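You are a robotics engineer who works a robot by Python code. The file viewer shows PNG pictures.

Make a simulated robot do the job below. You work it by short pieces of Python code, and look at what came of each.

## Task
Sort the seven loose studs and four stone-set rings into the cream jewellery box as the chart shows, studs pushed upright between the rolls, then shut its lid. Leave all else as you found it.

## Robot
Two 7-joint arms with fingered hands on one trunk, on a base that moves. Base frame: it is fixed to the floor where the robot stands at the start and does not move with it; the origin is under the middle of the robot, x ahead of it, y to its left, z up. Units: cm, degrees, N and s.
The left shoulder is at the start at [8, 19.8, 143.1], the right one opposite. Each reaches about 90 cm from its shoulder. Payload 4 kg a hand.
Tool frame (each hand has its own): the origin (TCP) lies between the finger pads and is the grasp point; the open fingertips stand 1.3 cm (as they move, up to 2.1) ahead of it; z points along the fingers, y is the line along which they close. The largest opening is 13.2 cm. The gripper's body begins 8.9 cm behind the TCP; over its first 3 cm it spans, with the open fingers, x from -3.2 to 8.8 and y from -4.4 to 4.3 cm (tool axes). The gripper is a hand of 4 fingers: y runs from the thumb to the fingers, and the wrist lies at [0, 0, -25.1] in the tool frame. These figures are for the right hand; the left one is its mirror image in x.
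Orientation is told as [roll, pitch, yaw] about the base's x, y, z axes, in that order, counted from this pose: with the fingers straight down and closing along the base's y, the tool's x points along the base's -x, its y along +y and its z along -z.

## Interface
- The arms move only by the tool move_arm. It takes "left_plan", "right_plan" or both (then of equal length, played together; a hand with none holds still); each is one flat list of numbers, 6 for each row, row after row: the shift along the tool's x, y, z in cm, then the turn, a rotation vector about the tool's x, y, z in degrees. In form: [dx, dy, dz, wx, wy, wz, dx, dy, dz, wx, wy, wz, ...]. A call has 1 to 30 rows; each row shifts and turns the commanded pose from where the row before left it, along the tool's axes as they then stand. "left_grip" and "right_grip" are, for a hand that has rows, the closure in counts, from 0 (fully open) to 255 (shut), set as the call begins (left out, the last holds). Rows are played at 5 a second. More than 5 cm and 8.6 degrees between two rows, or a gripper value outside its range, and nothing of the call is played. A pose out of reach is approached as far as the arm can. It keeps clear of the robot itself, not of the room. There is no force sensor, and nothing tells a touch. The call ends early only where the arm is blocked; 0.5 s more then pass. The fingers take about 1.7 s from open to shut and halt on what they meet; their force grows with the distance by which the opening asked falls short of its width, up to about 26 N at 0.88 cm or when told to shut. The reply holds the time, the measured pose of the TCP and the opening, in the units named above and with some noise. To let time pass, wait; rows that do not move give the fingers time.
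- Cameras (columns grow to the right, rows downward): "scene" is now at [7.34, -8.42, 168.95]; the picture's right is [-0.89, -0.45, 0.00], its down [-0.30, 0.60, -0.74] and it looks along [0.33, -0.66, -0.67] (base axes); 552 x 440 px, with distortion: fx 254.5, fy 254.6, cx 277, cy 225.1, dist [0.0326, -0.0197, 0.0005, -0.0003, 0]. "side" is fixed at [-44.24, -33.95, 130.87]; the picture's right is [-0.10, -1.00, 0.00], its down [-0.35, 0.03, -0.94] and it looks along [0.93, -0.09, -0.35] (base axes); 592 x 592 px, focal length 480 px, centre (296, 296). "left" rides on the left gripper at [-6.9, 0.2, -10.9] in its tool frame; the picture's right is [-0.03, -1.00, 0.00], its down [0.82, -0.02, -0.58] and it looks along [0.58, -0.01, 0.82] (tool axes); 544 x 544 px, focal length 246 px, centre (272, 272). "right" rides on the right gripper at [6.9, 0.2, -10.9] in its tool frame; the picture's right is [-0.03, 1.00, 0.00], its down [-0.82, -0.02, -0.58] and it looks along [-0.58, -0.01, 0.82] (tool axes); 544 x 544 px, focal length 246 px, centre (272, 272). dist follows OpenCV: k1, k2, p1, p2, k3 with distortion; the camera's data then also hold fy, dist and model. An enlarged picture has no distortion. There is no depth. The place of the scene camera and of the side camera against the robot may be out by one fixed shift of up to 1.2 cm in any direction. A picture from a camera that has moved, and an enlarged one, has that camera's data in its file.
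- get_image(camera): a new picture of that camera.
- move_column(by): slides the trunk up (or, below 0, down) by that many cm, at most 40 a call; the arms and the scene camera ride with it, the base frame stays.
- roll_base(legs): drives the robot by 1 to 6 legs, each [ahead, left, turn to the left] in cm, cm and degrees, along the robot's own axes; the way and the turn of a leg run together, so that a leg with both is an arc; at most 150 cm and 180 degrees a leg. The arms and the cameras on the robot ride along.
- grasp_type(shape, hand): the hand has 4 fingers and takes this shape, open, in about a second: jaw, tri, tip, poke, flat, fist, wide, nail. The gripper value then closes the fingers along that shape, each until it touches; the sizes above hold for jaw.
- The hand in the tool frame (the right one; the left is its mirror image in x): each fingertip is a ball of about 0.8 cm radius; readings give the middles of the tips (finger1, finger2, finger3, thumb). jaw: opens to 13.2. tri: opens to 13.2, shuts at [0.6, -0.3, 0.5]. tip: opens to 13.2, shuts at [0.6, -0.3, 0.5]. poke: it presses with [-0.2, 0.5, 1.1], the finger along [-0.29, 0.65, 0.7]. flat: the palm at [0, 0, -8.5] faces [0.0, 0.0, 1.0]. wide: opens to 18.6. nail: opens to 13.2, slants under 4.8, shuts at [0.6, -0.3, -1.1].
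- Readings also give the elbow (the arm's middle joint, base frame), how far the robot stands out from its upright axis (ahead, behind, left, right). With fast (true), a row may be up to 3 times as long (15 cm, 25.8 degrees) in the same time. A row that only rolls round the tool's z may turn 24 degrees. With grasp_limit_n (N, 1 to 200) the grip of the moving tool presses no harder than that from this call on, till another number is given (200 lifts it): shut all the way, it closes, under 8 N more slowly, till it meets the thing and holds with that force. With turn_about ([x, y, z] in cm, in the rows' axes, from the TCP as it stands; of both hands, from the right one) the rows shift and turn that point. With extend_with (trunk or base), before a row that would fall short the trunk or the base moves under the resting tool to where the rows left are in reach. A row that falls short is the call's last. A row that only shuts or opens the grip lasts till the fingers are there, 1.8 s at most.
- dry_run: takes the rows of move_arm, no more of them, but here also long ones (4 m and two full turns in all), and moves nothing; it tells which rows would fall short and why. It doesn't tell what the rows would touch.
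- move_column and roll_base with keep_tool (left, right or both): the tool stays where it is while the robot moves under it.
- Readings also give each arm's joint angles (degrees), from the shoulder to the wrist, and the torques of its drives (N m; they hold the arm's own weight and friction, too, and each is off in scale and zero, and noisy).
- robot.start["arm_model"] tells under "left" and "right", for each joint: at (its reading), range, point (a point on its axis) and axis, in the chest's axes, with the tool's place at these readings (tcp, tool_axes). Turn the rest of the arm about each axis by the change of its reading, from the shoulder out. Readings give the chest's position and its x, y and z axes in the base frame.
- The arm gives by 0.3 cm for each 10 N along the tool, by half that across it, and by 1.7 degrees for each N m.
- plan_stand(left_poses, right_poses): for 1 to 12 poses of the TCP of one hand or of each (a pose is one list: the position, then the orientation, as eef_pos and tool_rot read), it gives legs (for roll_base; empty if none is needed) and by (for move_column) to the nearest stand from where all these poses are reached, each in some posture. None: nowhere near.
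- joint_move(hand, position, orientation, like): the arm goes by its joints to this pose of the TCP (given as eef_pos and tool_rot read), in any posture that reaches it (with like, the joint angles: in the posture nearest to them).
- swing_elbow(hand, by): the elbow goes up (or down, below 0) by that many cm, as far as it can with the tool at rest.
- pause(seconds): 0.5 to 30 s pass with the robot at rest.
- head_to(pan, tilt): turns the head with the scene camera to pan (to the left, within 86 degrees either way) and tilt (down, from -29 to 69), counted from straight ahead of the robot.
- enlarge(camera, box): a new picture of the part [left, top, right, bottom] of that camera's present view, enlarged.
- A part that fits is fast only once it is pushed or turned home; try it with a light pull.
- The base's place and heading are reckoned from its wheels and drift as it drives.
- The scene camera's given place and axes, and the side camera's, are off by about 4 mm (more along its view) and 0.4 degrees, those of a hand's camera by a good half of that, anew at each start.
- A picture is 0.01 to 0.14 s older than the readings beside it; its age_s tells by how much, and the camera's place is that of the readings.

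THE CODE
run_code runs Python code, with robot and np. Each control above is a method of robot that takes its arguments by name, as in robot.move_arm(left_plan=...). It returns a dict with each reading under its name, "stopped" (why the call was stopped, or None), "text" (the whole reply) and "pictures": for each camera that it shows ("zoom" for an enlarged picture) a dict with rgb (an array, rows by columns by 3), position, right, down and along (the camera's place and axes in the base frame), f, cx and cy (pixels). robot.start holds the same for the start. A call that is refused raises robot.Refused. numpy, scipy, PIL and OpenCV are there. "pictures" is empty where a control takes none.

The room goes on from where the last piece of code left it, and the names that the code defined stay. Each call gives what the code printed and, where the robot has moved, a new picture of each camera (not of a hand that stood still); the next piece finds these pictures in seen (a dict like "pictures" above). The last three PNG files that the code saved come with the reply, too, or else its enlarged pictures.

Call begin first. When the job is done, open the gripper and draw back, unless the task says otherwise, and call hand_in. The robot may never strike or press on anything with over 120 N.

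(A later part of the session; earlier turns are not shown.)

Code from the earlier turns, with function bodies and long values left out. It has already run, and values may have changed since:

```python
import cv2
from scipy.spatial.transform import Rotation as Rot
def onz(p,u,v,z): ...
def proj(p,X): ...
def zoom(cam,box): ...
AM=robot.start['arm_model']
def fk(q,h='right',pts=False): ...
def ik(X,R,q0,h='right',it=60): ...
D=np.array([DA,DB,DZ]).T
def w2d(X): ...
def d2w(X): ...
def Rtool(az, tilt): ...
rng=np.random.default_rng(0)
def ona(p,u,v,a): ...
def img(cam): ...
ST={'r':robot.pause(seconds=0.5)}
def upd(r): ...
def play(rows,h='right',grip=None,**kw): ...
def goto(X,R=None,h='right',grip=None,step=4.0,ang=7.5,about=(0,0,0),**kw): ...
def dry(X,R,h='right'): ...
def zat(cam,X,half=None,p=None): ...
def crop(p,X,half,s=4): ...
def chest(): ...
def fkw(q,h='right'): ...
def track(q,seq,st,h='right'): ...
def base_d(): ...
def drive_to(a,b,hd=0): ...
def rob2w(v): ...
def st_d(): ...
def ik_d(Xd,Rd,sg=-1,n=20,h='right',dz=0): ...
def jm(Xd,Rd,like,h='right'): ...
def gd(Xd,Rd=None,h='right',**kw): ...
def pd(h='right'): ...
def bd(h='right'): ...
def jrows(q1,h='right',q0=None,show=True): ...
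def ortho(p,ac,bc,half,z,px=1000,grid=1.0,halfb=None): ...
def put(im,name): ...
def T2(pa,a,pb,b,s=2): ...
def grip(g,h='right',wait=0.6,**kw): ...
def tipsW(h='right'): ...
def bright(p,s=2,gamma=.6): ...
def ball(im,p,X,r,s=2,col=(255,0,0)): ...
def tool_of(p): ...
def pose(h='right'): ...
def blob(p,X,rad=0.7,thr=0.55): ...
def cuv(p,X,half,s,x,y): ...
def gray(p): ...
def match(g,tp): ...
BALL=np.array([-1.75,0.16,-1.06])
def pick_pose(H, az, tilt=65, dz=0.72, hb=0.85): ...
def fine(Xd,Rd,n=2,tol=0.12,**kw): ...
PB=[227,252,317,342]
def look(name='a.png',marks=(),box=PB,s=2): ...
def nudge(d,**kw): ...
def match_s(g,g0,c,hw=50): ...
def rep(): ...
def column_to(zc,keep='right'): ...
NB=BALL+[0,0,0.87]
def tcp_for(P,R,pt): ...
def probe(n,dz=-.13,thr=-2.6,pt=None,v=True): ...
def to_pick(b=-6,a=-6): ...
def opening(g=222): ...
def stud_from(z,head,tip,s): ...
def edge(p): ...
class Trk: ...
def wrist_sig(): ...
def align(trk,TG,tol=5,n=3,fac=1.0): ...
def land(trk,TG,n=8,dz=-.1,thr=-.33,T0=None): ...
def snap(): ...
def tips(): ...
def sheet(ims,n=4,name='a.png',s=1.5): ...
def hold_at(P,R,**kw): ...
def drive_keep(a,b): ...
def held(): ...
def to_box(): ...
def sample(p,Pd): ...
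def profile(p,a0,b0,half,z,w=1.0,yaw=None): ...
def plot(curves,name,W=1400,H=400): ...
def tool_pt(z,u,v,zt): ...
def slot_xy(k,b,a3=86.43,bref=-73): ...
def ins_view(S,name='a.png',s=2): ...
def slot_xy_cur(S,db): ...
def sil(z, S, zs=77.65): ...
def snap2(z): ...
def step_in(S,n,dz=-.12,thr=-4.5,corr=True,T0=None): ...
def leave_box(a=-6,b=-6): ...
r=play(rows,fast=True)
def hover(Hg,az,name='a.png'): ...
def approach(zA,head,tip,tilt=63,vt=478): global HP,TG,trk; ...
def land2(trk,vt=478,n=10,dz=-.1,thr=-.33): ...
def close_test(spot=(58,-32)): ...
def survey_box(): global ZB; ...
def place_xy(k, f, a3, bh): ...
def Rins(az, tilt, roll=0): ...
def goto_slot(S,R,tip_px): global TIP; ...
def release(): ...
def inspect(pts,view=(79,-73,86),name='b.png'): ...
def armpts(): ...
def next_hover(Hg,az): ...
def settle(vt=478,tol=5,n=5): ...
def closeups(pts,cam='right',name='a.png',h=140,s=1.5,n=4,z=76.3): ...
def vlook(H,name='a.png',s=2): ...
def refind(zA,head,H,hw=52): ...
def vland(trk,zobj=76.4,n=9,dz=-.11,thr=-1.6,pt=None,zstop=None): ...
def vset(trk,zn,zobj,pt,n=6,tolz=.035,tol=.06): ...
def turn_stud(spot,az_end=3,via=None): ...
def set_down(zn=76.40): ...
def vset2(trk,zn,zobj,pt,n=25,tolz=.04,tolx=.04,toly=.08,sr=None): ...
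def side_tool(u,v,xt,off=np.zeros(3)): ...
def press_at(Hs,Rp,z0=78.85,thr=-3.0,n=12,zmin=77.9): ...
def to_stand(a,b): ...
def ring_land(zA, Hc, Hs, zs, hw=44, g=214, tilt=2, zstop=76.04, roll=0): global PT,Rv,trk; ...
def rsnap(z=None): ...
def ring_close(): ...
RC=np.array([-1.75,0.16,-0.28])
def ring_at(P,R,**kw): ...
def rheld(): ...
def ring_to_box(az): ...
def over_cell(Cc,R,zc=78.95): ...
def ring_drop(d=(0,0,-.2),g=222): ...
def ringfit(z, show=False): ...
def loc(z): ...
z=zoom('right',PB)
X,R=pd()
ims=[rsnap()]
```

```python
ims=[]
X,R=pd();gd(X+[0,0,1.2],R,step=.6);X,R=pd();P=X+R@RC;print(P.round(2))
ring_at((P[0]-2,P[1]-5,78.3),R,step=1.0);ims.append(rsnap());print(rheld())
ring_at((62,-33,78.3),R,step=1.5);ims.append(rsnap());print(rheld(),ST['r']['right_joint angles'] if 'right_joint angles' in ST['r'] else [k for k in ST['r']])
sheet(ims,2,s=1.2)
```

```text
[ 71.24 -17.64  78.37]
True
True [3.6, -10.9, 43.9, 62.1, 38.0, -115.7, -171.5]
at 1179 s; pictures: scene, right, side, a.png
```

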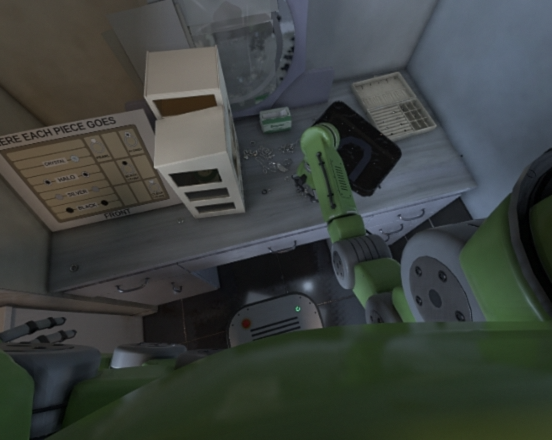

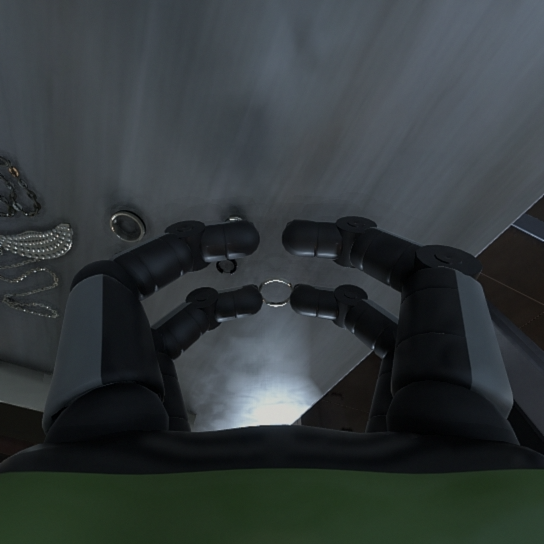

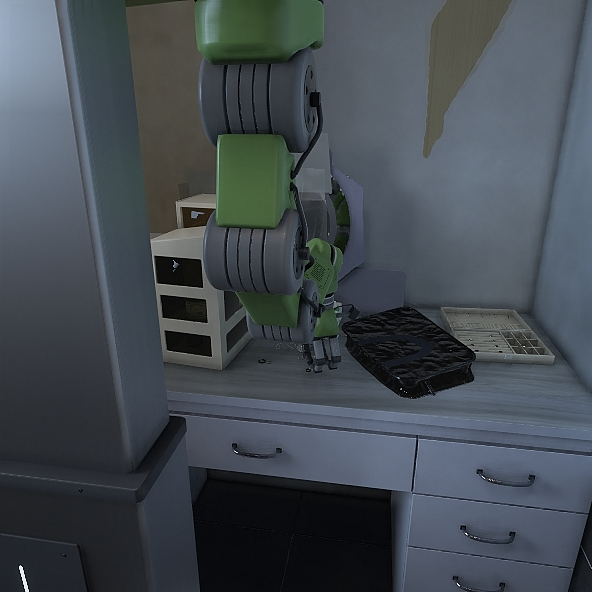

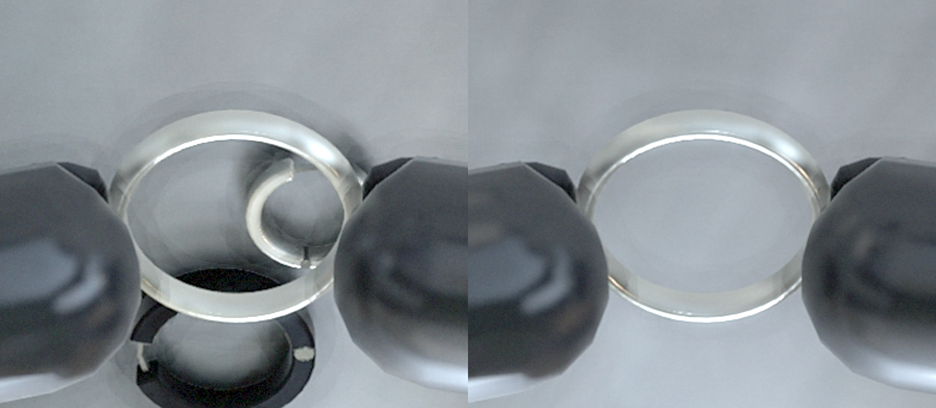

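```python
ring_at((62,-33,78.3),Rtool(240,1),ang=5);print(rheld(),ST['r']['right_joint angles'])
ring_at((61,-34,78.3),Rtool(170,1),ang=5);print(rheld(),ST['r']['right_joint angles'])
ring_at((61,-34,78.3),Rtool(110,1),ang=5);print(rheld(),ST['r']['right_joint angles'])
print(dry(d2w(tcp_for((58,-35,78),Rtool(110,2),RC)),D@Rtool(110,2),'right'))
sheet([rsnap()],1,s=1.2)
```

```text
True [4.2, -16.2, 51.0, 58.3, 37.1, -114.4, -116.2]
True [3.8, -24.7, 61.1, 54.4, 36.6, -111.9, -47.3]
True [2.1, -25.2, 67.1, 46.4, 35.2, -107.3, 12.2]
every row is in reach
right fingertips at the last pose, as now bent (base frame): [[47.7, -45.4, 79.2], [48.5, -48.9, 79.0], [45.6, -49.2, 78.9], [45.2, -45.6, 79.1]]
at 1190 s; pictures: scene, right, side, a.png
```

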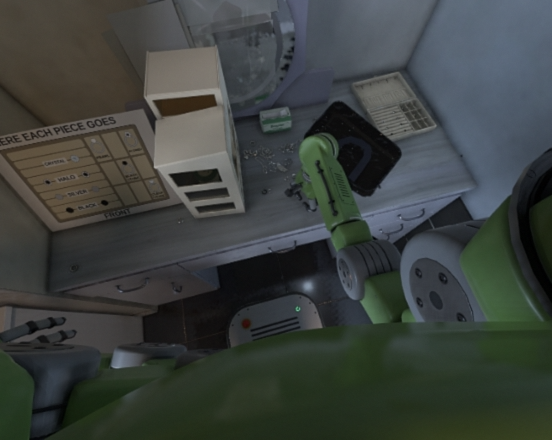

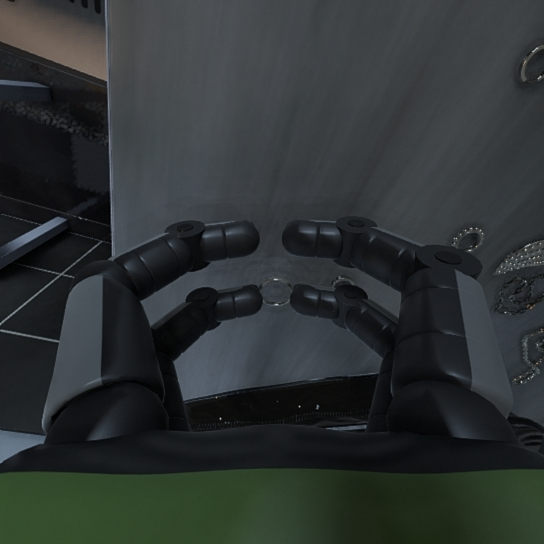

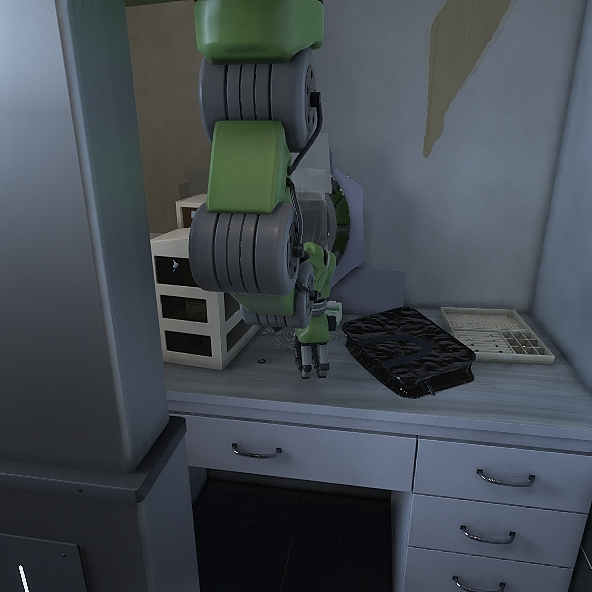

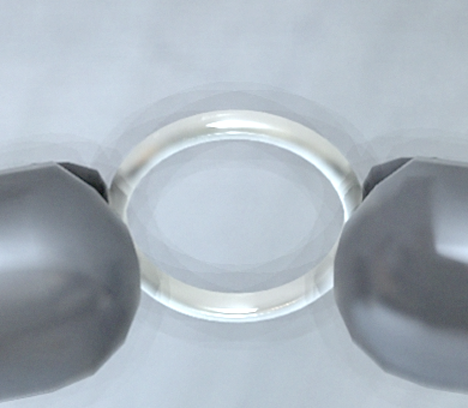

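```python
print(pd('left')[0].round(1))
Rc=Rtool(110,1);ims=[]
column_to(135);ring_at((63,-35,85),Rc,step=1.5);ims.append(rsnap())
assert rheld()
drive_to(24,-15);drive_to(34,-22);ims.append(rsnap());print(pd()[0].round(1),pd('left')[0].round(1))
assert rheld()
ring_at((84,-72,85),Rc,step=2.5);column_to(124);ims.append(rsnap());bd();sheet(ims,3,s=.9);print(rheld(),pd('left')[0].round(1))
```

```text
[31.2 34.3 99.4]
base [ 23.56 -15.13] -0.1 None
base [ 33.87 -22.01] -0.5 None
[ 81.  -44.2  84.7] [ 50.9  23.6 101.6]
t 1206.7 None right desk [ 83.1  -70.53  85.  ] x [-0.344  0.939  0.016] z [-0.008  0.014 -1.   ] w 1.43 [[1.79, 1.07, -1.33], [-1.82, 1.5, -1.17], [-1.85, -1.47, -1.15], [1.79, -1.39, -1.26]] q [34.5, 10.1, 62.4, 31.5, 49.1, -132.5, -6.2] chest 124.47
True [50.6 23.6 89.3]
at 1207 s; pictures: scene, right, left, side, a.png
```

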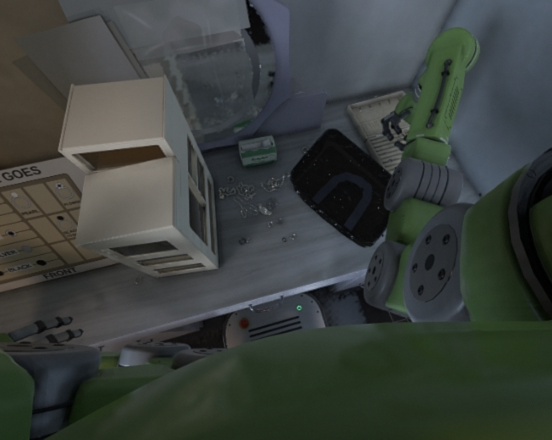

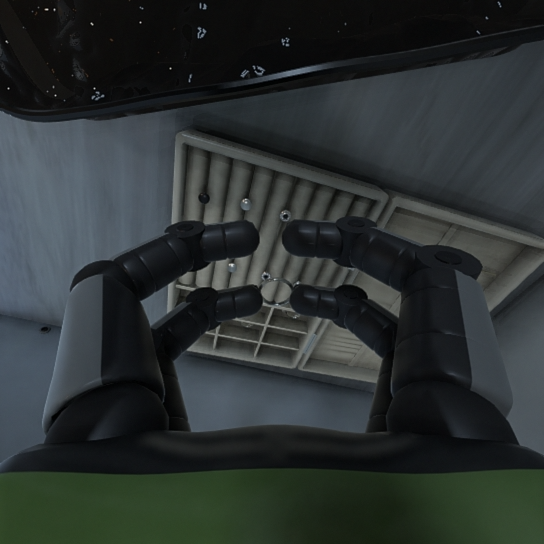

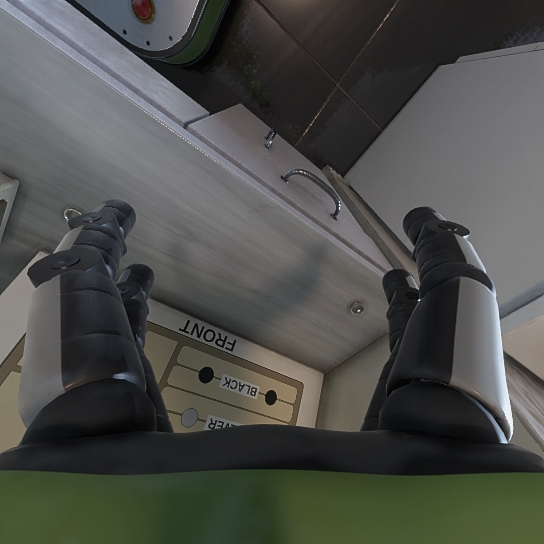

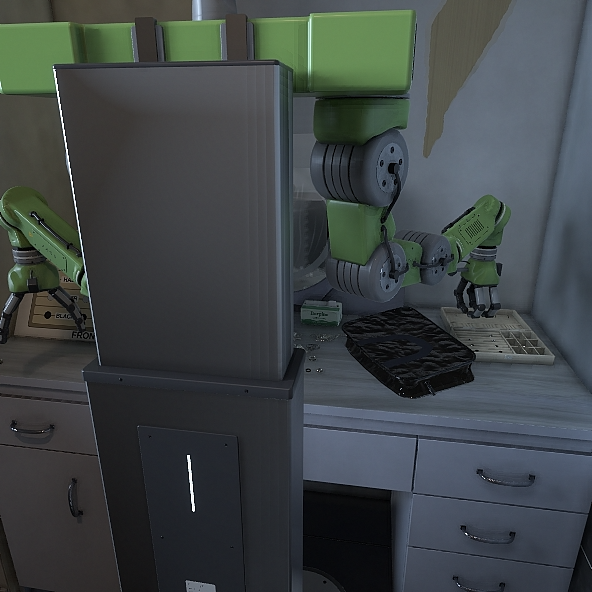

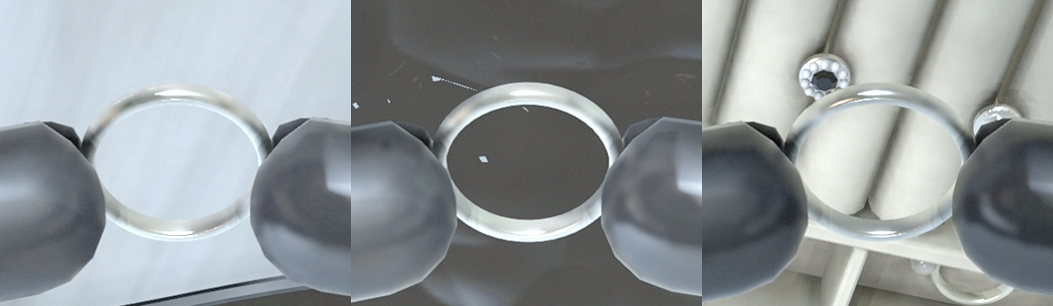

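```python
ring_at((81,-82.5,82.5),Rc,step=1.5);ring_at((79.6,-83.5,81),Rc,step=1.0);bd()
z=zoom('right',[152,140,392,380]); put(ortho(z,80.5,-85,6,78.55,1000),'a.png')
```

```text
t 1212.7 None right desk [ 78.94 -82.12  80.72] x [-0.343  0.939  0.015] z [-0.007  0.014 -1.   ] w 1.43 [[1.79, 1.07, -1.33], [-1.82, 1.5, -1.17], [-1.85, -1.47, -1.15], [1.79, -1.39, -1.26]] q [46.9, 25.8, 41.9, 28.3, 41.0, -119.7, -26.6] chest 124.5
at 1213 s; pictures: scene, right, side, a.png
```

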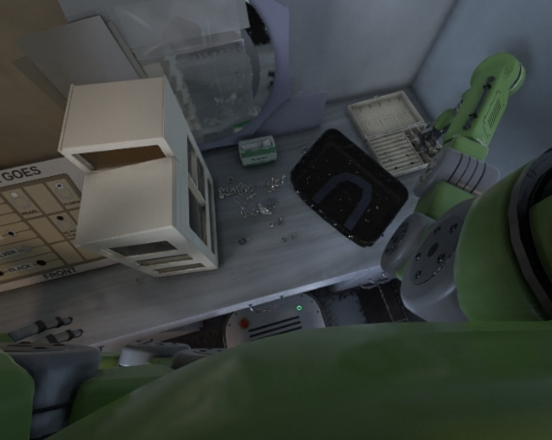

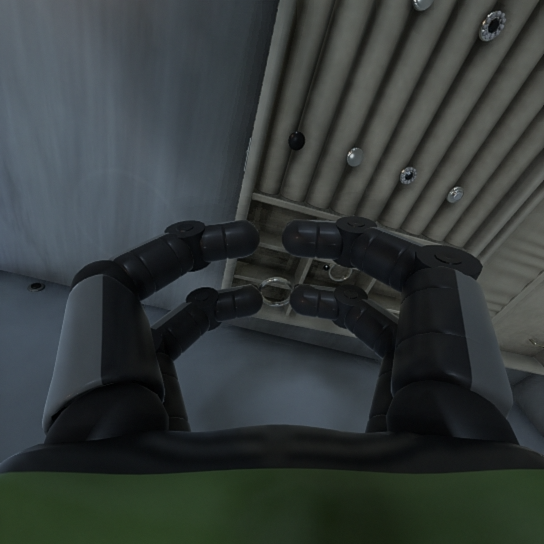

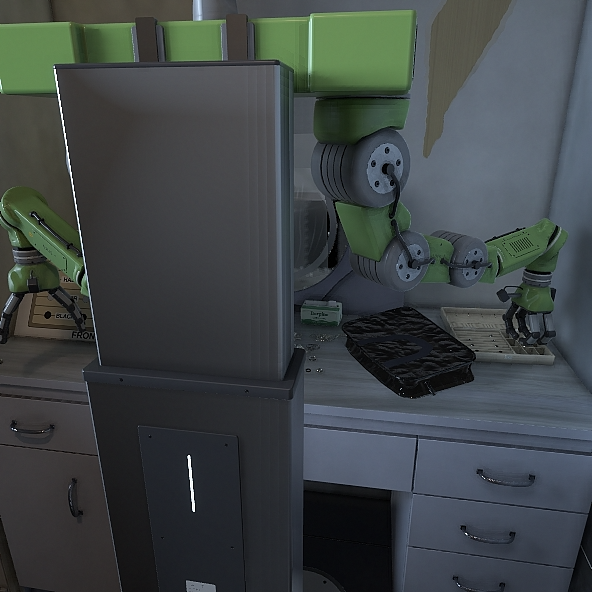

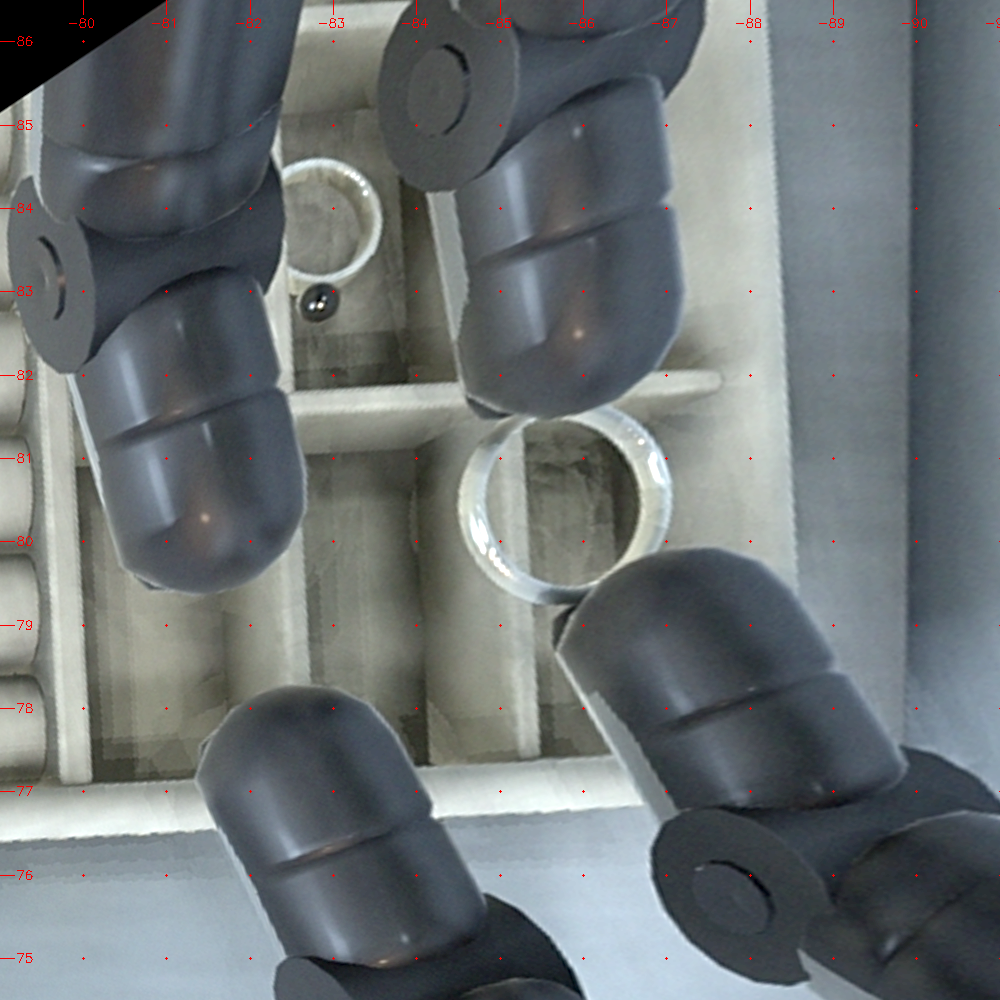

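```python
z=over_cell((79.4,-86.5),Rc);bd()
```

```text
ring [ 79.4  -86.52  78.96] [15.88 16.16  4.12  0.   -0.03]
t 1218.0 None right desk [ 78.65 -84.92  78.75] x [-0.343  0.939  0.02 ] z [-0.011  0.017 -1.   ] w 1.43 [[1.79, 1.07, -1.33], [-1.82, 1.5, -1.17], [-1.85, -1.47, -1.15], [1.79, -1.39, -1.26]] q [49.0, 35.5, 30.6, 24.5, 36.8, -112.1, -33.0] chest 124.5
at 1219 s; pictures: scene, right, side, a.png
```

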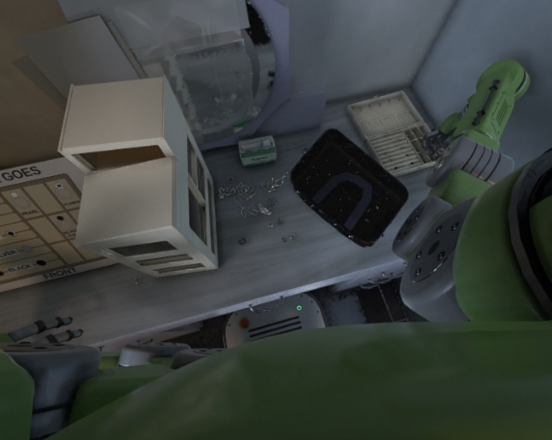

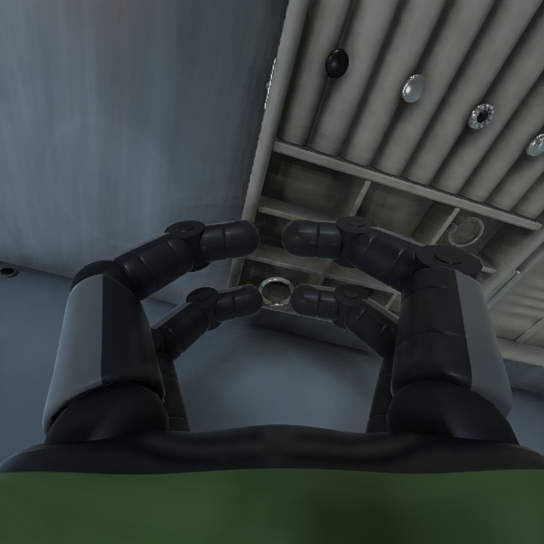

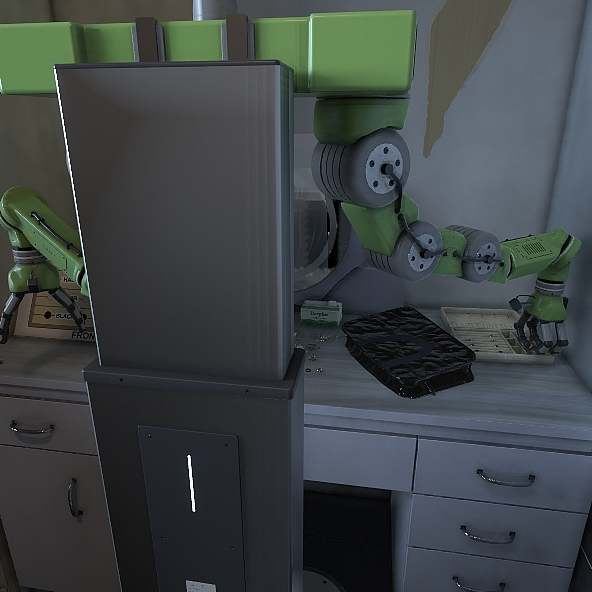

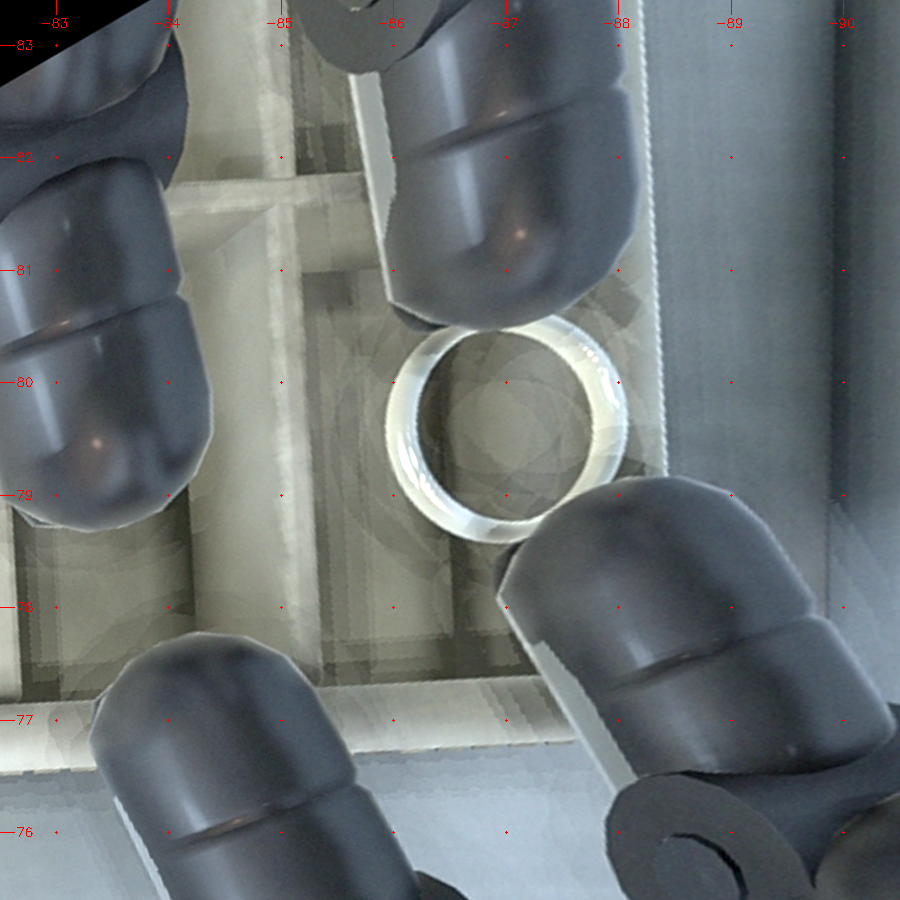

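```python
nudge((0,.2,-.2));z=zoom('right',[182,170,362,350]);X,Rw=tool_of(z);print('ring',w2d(X+Rw@RC).round(2),wrist_sig())
put(ortho(z,79.4,-86.5,4,78.6,900),'a.png')
```

```text
ring [ 79.36 -86.22  78.67] [16.63 15.78  4.36 -0.02 -0.08]
at 1222 s; pictures: scene, side, a.png
```

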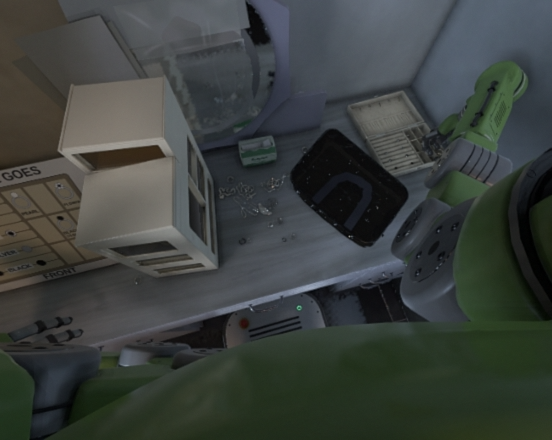

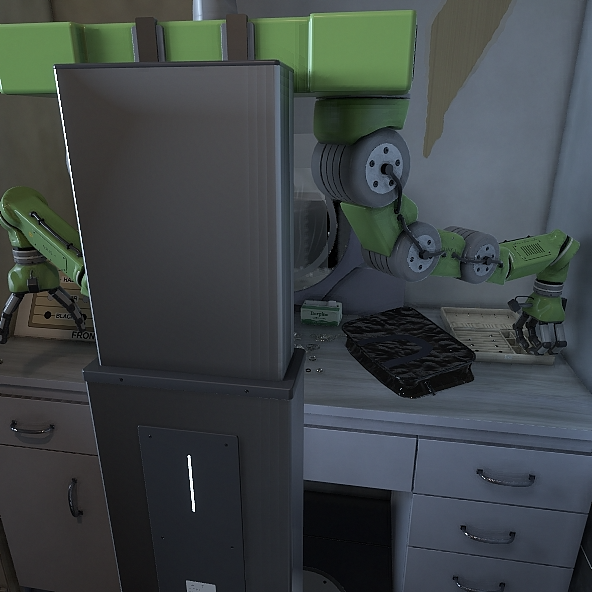

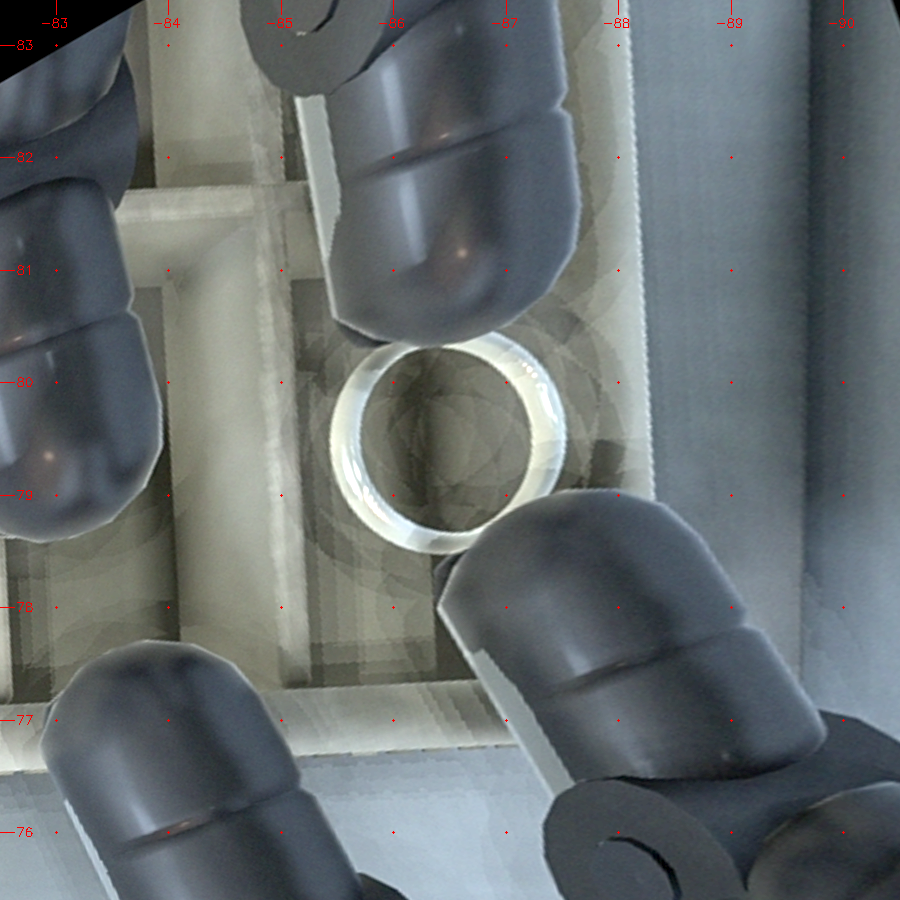

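```python
grip(220,wait=.8);z=zoom('right',[182,170,362,350]);put(bright(z,1.3),'a.png')
X,R=pd();gd(X+[0,0,1],R,step=.5);gd(X+[0,1.0,3],R,step=1.5)
z=zoom('right',[152,140,392,380]);put(ortho(z,80.5,-85,6,76.7,900),'b.png')
```

```text
at 1227 s; pictures: scene, right, side, a.png, b.png
```

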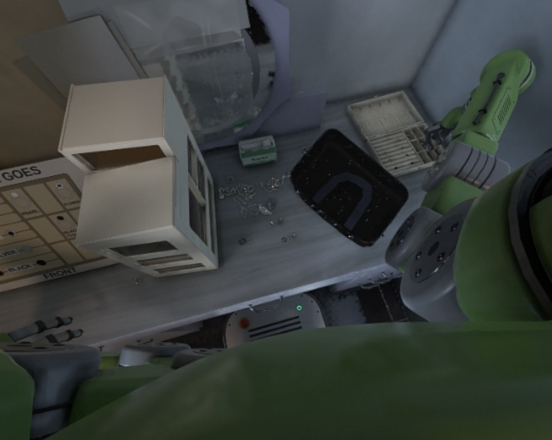

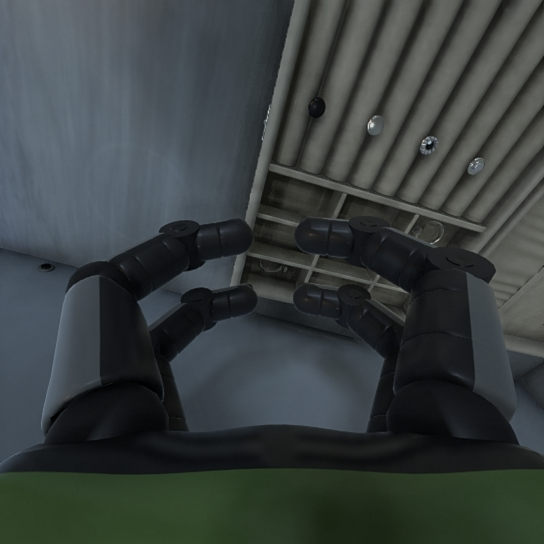

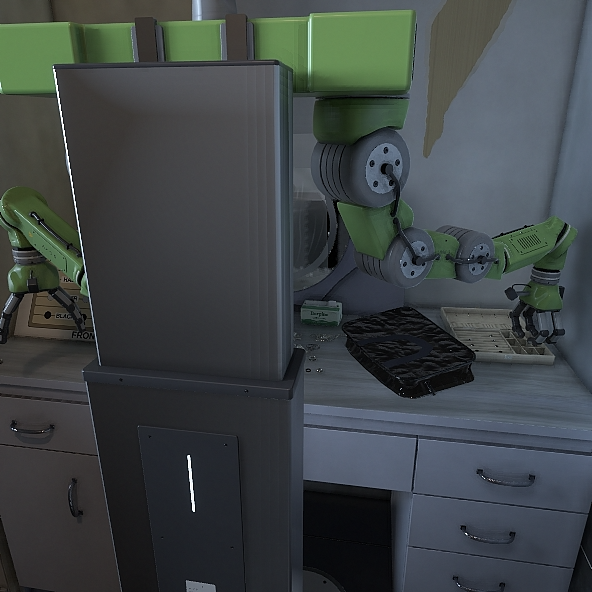

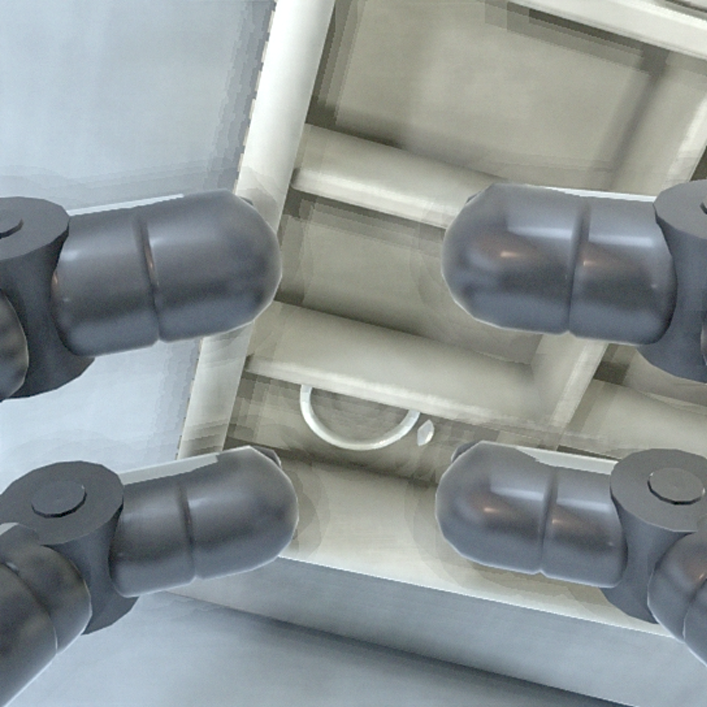

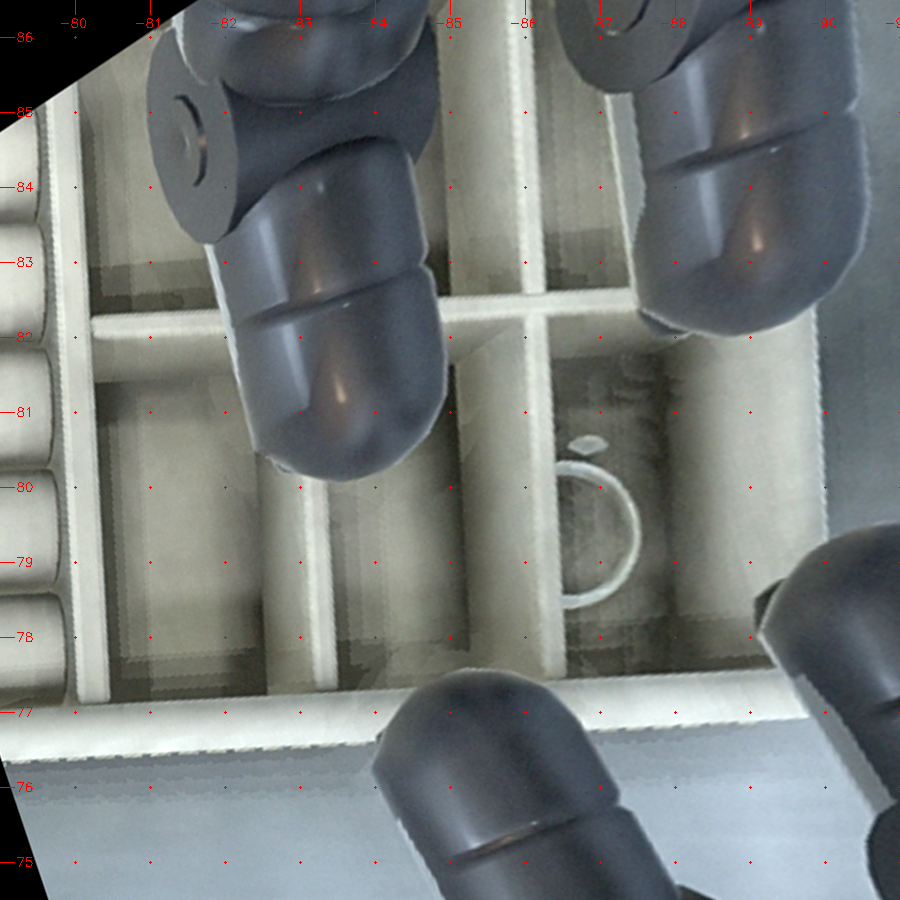

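```python
X,R=pd();gd(np.array([80,-76,88.]),R,step=2.5)
z1=zoom('left',[47,188,97,238]);z2=zoom('left',[332,283,382,333])
sheet([bright(z1,1),bright(z2,1)],2,s=1)
print(w2d(onz(z1,272,272,76.2)).round(1),w2d(onz(z2,272,272,76.2)).round(1))
```

```text
[64.4  9.1 76.2] [57.2 42.6 76.2]
at 1229 s; pictures: scene, right, side, a.png
```

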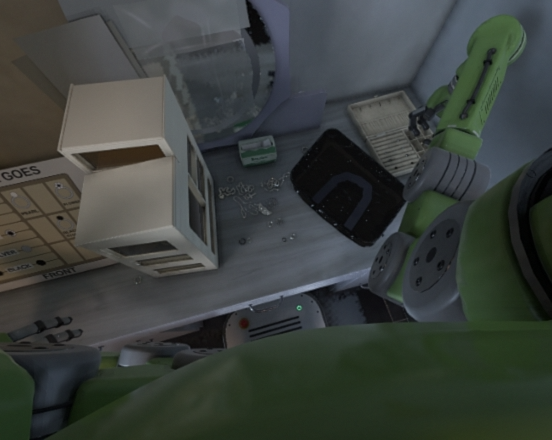

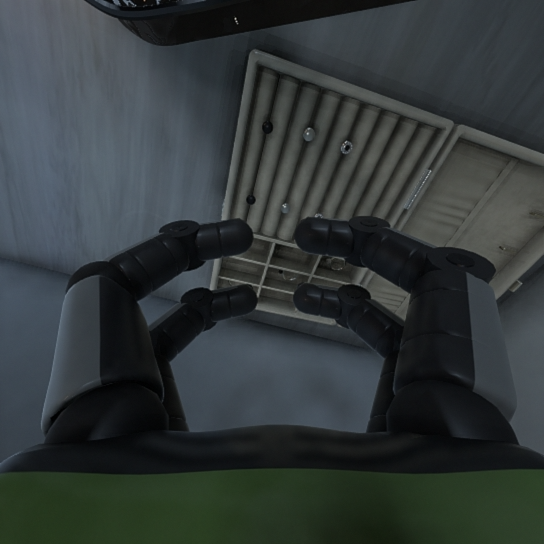

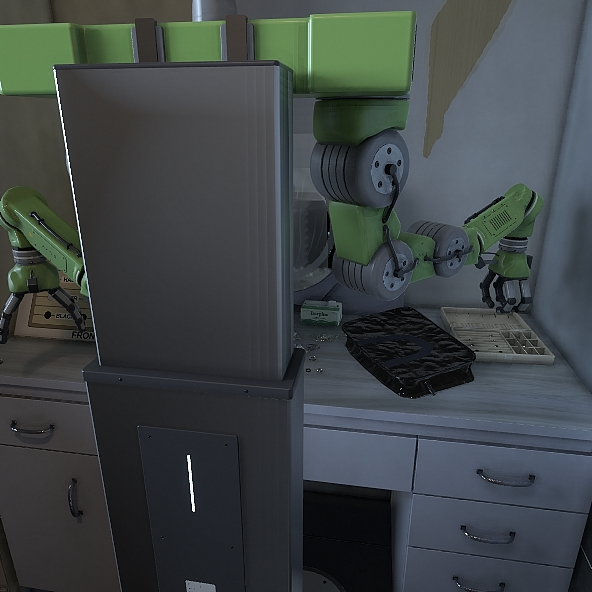

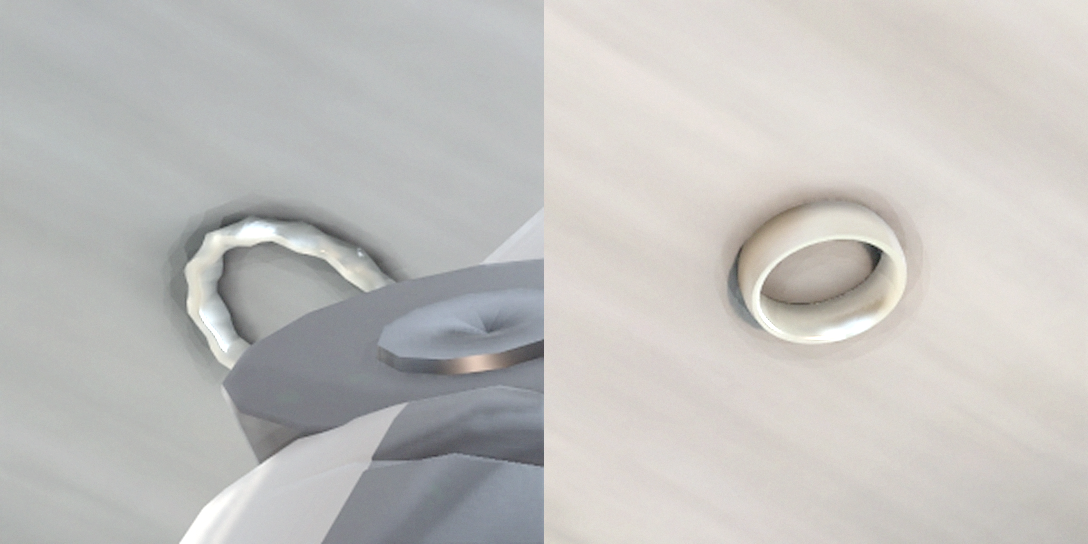

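```python
from scipy.optimize import minimize
RGL=np.array(AM['left']['range'])
NBL=NB*[-1,1,1];RCL=RC*[-1,1,1];BALLL=BALL*[-1,1,1]
def RtoolL(az,tilt,roll=0):
    # left hand: camera side (-x) faces azimuth az; tilt>0 lifts the camera side
    R=Rtool(az,tilt);R=R@np.diag([-1,-1,1]);return R@Rot.from_rotvec([np.radians(roll),0,0]).as_matrix()
def sd_box(P,lo,hi):
    d=np.maximum(np.array(lo)-P,P-np.array(hi));return np.linalg.norm(np.maximum(d,0),axis=-1)+np.minimum(d.max(-1),0)
def sd_chart(P):
    p0=np.array([71,76.]);p1=np.array([86.8,101.7]);u=(p1-p0);L=np.linalg.norm(u);u/=L
    Q=P[:,[0,2]]-p0;t=np.clip(Q@u,0,L);d=np.linalg.norm(Q-t[:,None]*u,axis=1);db=np.maximum(0,np.maximum(7.5-P[:,1],P[:,1]-50.5));return np.hypot(d,db)-.3
def obst(P):
    return {'chart':sd_chart(P),'org':np.minimum(sd_box(P,(62,-13,76),(78,5,108.5)),sd_box(P,(77,-13,76),(92,5,113.5))),'wallL':50.5-P[:,1],'wallB':111.5-P[:,0],'board':sd_box(P,(102,-45,76),(112,20,135))}
def arm_balls(q,c,h='left',A=np.eye(3)):
    X,R,P,Ax=fk(q,h,True);P=P@A.T+c;X=A@X+c;R=A@R;Ax=Ax@A.T;pts=[];rad=[];nm=[]
    def seg(p,q_,r0,r1,n,name):
        for t in np.linspace(0,1,n): pts.append(p+(q_-p)*t);rad.append(r0+(r1-r0)*t);nm.append(name)
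    seg(P[1],P[2],8,8,5,'up');seg(P[2],P[3],8,7,5,'mid');seg(P[3],P[4],7,4.7,4,'elb');seg(P[4],P[5],4.7,4.5,14,'fore');seg(P[5],X-R[:,2]*10,4.5,4.7,6,'hand')
    sx=-1 if h=='left' else 1
    pts.append(X+R@[sx*6.5,0,-11]);rad.append(3);nm.append('cam')
    for s in(-1,1):
        for x in(-1.8,1.8): pts.append(X+R@[x,s*5.3,-4.5]);rad.append(1.4);nm.append('kn')
    return np.array(pts),np.array(rad),nm,X,R
def clear(q,c,h='left',A=np.eye(3)):
    P,r,nm,X,R=arm_balls(q,c,h,A);o=obst(P);return {k:(round(float((v-r).min()),1),nm[int(np.argmin(v-r))]) for k,v in o.items()}
def sols(Xd,Rd,c,n=12,h='left',q0s=None):
    out=[]
    for i in range(n):
        q0=rng.uniform(RGL[:,0],RGL[:,1]) if q0s is None else q0s[i%len(q0s)]+rng.normal(0,8,7)
        q,e=ik(Xd-c,Rd,q0,h)
        if e<.1: out.append(q)
    return out
seeds=[np.array([28,40,0,20,s*30,s*-70,j]) for s in(1,-1) for j in(-90,0,90)]
import time;t0=time.time()
for a0,zc in((45,138),(45,134),(45,141)):
  c=np.array([a0,-14.5,zc])
  for az,tilt,roll in((90,2,0),(90,10,0),(270,2,0),(180,8,0),(180,15,0),(0,2,0)):
    R=RtoolL(az,tilt,roll);X=np.array([95,29.3,76])-R@NBL;S=sols(X,R,c,6,q0s=seeds)
    if S:
        cs=[clear(q,c) for q in S];i=int(np.argmax([k['chart'][0] for k in cs]));print(a0,zc,az,tilt,S[i].round(),cs[i],'worst',min(k['chart'][0] for k in cs))
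    else: print(a0,zc,az,tilt,'none')
print(time.time()-t0)
```

```text
45 138 90 2 [ 30.  23.  37.   4. 157.  75. -50.] {'chart': (-1.4, 'fore'), 'org': (6.3, 'mid'), 'wallL': (10.3, 'cam'), 'wallB': (9.6, 'kn'), 'board': (7.8, 'fore')} worst -1.4
45 138 90 10 [ 27.  16.  45.   4. 150.  72. -42.] {'chart': (-1.7, 'fore'), 'org': (4.7, 'mid'), 'wallL': (12.0, 'cam'), 'wallB': (9.6, 'kn'), 'board': (5.1, 'fore')} worst -1.7
45 138 270 2 [ 29.  18.  43.   4.  24. -78.  -8.] {'chart': (-1.7, 'fore'), 'org': (5.5, 'mid'), 'wallL': (17.6, 'fore'), 'wallB': (10.0, 'kn'), 'board': (4.3, 'cam')} worst -3.8
45 138 180 8 [ 29.  29.  31.   4.  20. -83. -93.] {'chart': (-0.6, 'fore'), 'org': (6.0, 'mid'), 'wallL': (14.3, 'kn'), 'wallB': (10.3, 'fore'), 'board': (6.2, 'kn')} worst -1.9
45 138 180 15 [ 27.  51.  -6.  16.  19. -89. -88.] {'chart': (0.9, 'fore'), 'org': (6.4, 'mid'), 'wallL': (14.3, 'kn'), 'wallB': (7.3, 'fore'), 'board': (4.9, 'fore')} worst 0.4
45 138 0 2 [  29.   24.   36.    4.  161.   74. -140.] {'chart': (-1.1, 'fore'), 'org': (5.8, 'mid'), 'wallL': (14.7, 'kn'), 'wallB': (5.6, 'cam'), 'board': (3.9, 'kn')} worst -2.7
45 134 90 2 [ 30.  16.  51.   4. 154.  83. -54.] {'chart': (-2.4, 'fore'), 'org': (2.1, 'mid'), 'wallL': (10.3, 'cam'), 'wallB': (9.6, 'kn'), 'board': (7.8, 'fore')} worst -2.4
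45 134 90 10 [ 27.   9.  57.   5. 148.  79. -46.] {'chart': (-2.6, 'fore'), 'org': (1.5, 'mid'), 'wallL': (12.0, 'cam'), 'wallB': (9.6, 'kn'), 'board': (5.1, 'fore')} worst -2.6
45 134 270 2 [ 29.  10.  47.  20.  30. -93.  -1.] {'chart': (-3.5, 'fore'), 'org': (0.6, 'mid'), 'wallL': (17.6, 'fore'), 'wallB': (10.0, 'kn'), 'board': (4.3, 'cam')} worst -4.9
45 134 180 8 [ 29.  20.  46.   4. 149.  92.  35.] {'chart': (-1.8, 'fore'), 'org': (2.5, 'mid'), 'wallL': (14.3, 'kn'), 'wallB': (10.2, 'fore'), 'board': (6.2, 'kn')} worst -3.8
45 134 180 15 [ 27.  32.  19.  24. 139. 107.  30.] {'chart': (-2.2, 'fore'), 'org': (3.3, 'mid'), 'wallL': (14.3, 'kn'), 'wallB': (7.2, 'fore'), 'board': (4.9, 'fore')} worst -3.3
45 134 0 2 [  29.   16.   50.    4.  158.   82. -143.] {'chart': (-2.1, 'fore'), 'org': (2.1, 'mid'), 'wallL': (14.7, 'kn'), 'wallB': (5.6, 'cam'), 'board': (3.9, 'kn')} worst -4.3
45 141 90 2 [ 30.  33.  21.   4.  16. -67. 169.] {'chart': (-0.6, 'fore'), 'org': (7.7, 'mid'), 'wallL': (10.3, 'cam'), 'wallB': (9.6, 'kn'), 'board': (7.8, 'fore')} worst -0.6
45 141 90 10 [ 27.  24.  32.   4. 151.  66. -39.] {'chart': (-1.0, 'fore'), 'org': (5.6, 'mid'), 'wallL': (11.9, 'cam'), 'wallB': (9.6, 'kn'), 'board': (5.1, 'fore')} worst -1.8
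45 141 270 2 [ 29.  24.  27.  12.  23. -76.  -8.] {'chart': (-1.5, 'fore'), 'org': (5.8, 'mid'), 'wallL': (17.6, 'fore'), 'wallB': (10.0, 'kn'), 'board': (4.3, 'cam')} worst -2.5
45 141 180 8 [ 29.  41.  10.   7. 154.  76.  42.] {'chart': (0.4, 'fore'), 'org': (7.7, 'mid'), 'wallL': (14.3, 'kn'), 'wallB': (10.3, 'fore'), 'board': (6.2, 'kn')} worst -1.0
45 141 180 15 none
45 141 0 2 [ 29.  34.  20.   4.  19. -66.  78.] {'chart': (-0.2, 'fore'), 'org': (7.3, 'mid'), 'wallL': (14.7, 'kn'), 'wallB': (5.6, 'cam'), 'board': (3.9, 'kn')} worst -1.4
8.744853973388672
at 1229 s; pictures: none, as the robot has not moved
```

```python
z=zoom('side',[420,170,560,310]);im=bright(z,1.6);c,A=chest();X,R,P,Ax=fk(ST['r']['right_joint angles'],'right',True);PW=P@A.T+c
s=im.shape[1]/z['rgb'].shape[1]
uv=[proj(z,p)*s for p in list(PW)+[c+A@X]]
for i in range(2,7):
    cv2.line(im,tuple(int(v) for v in uv[i]),tuple(int(v) for v in uv[i+1]),(255,0,0),1)
for t in (0,.25,.5,.75,1):
    p=PW[4]+(PW[5]-PW[4])*t;u=proj(z,p)*s;dist=(p-z['position'])@z['along'];cv2.circle(im,tuple(int(v) for v in u),int(4*z['f']/dist*s),(255,255,0),1)
put(im,'a.png');print(ST['r']['right_joint angles'])
r=upd(robot.head_to(pan=70,tilt=60));put(bright(r['pictures']['scene'],1.8),'b.png')
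```

```text
[41.4, 14.6, 63.8, 27.6, 51.8, -136.5, -10.3]
Traceback (most recent call last):
  File "code196", line 9, in <module>
    r=upd(robot.head_to(pan=70,tilt=60));put(bright(r['pictures']['scene'],1.8),'b.png')
                                                    ~~~~~~~~~~~~~^^^^^^^^^
KeyError: 'scene'
at 1231 s; pictures: scene, side, a.png
```

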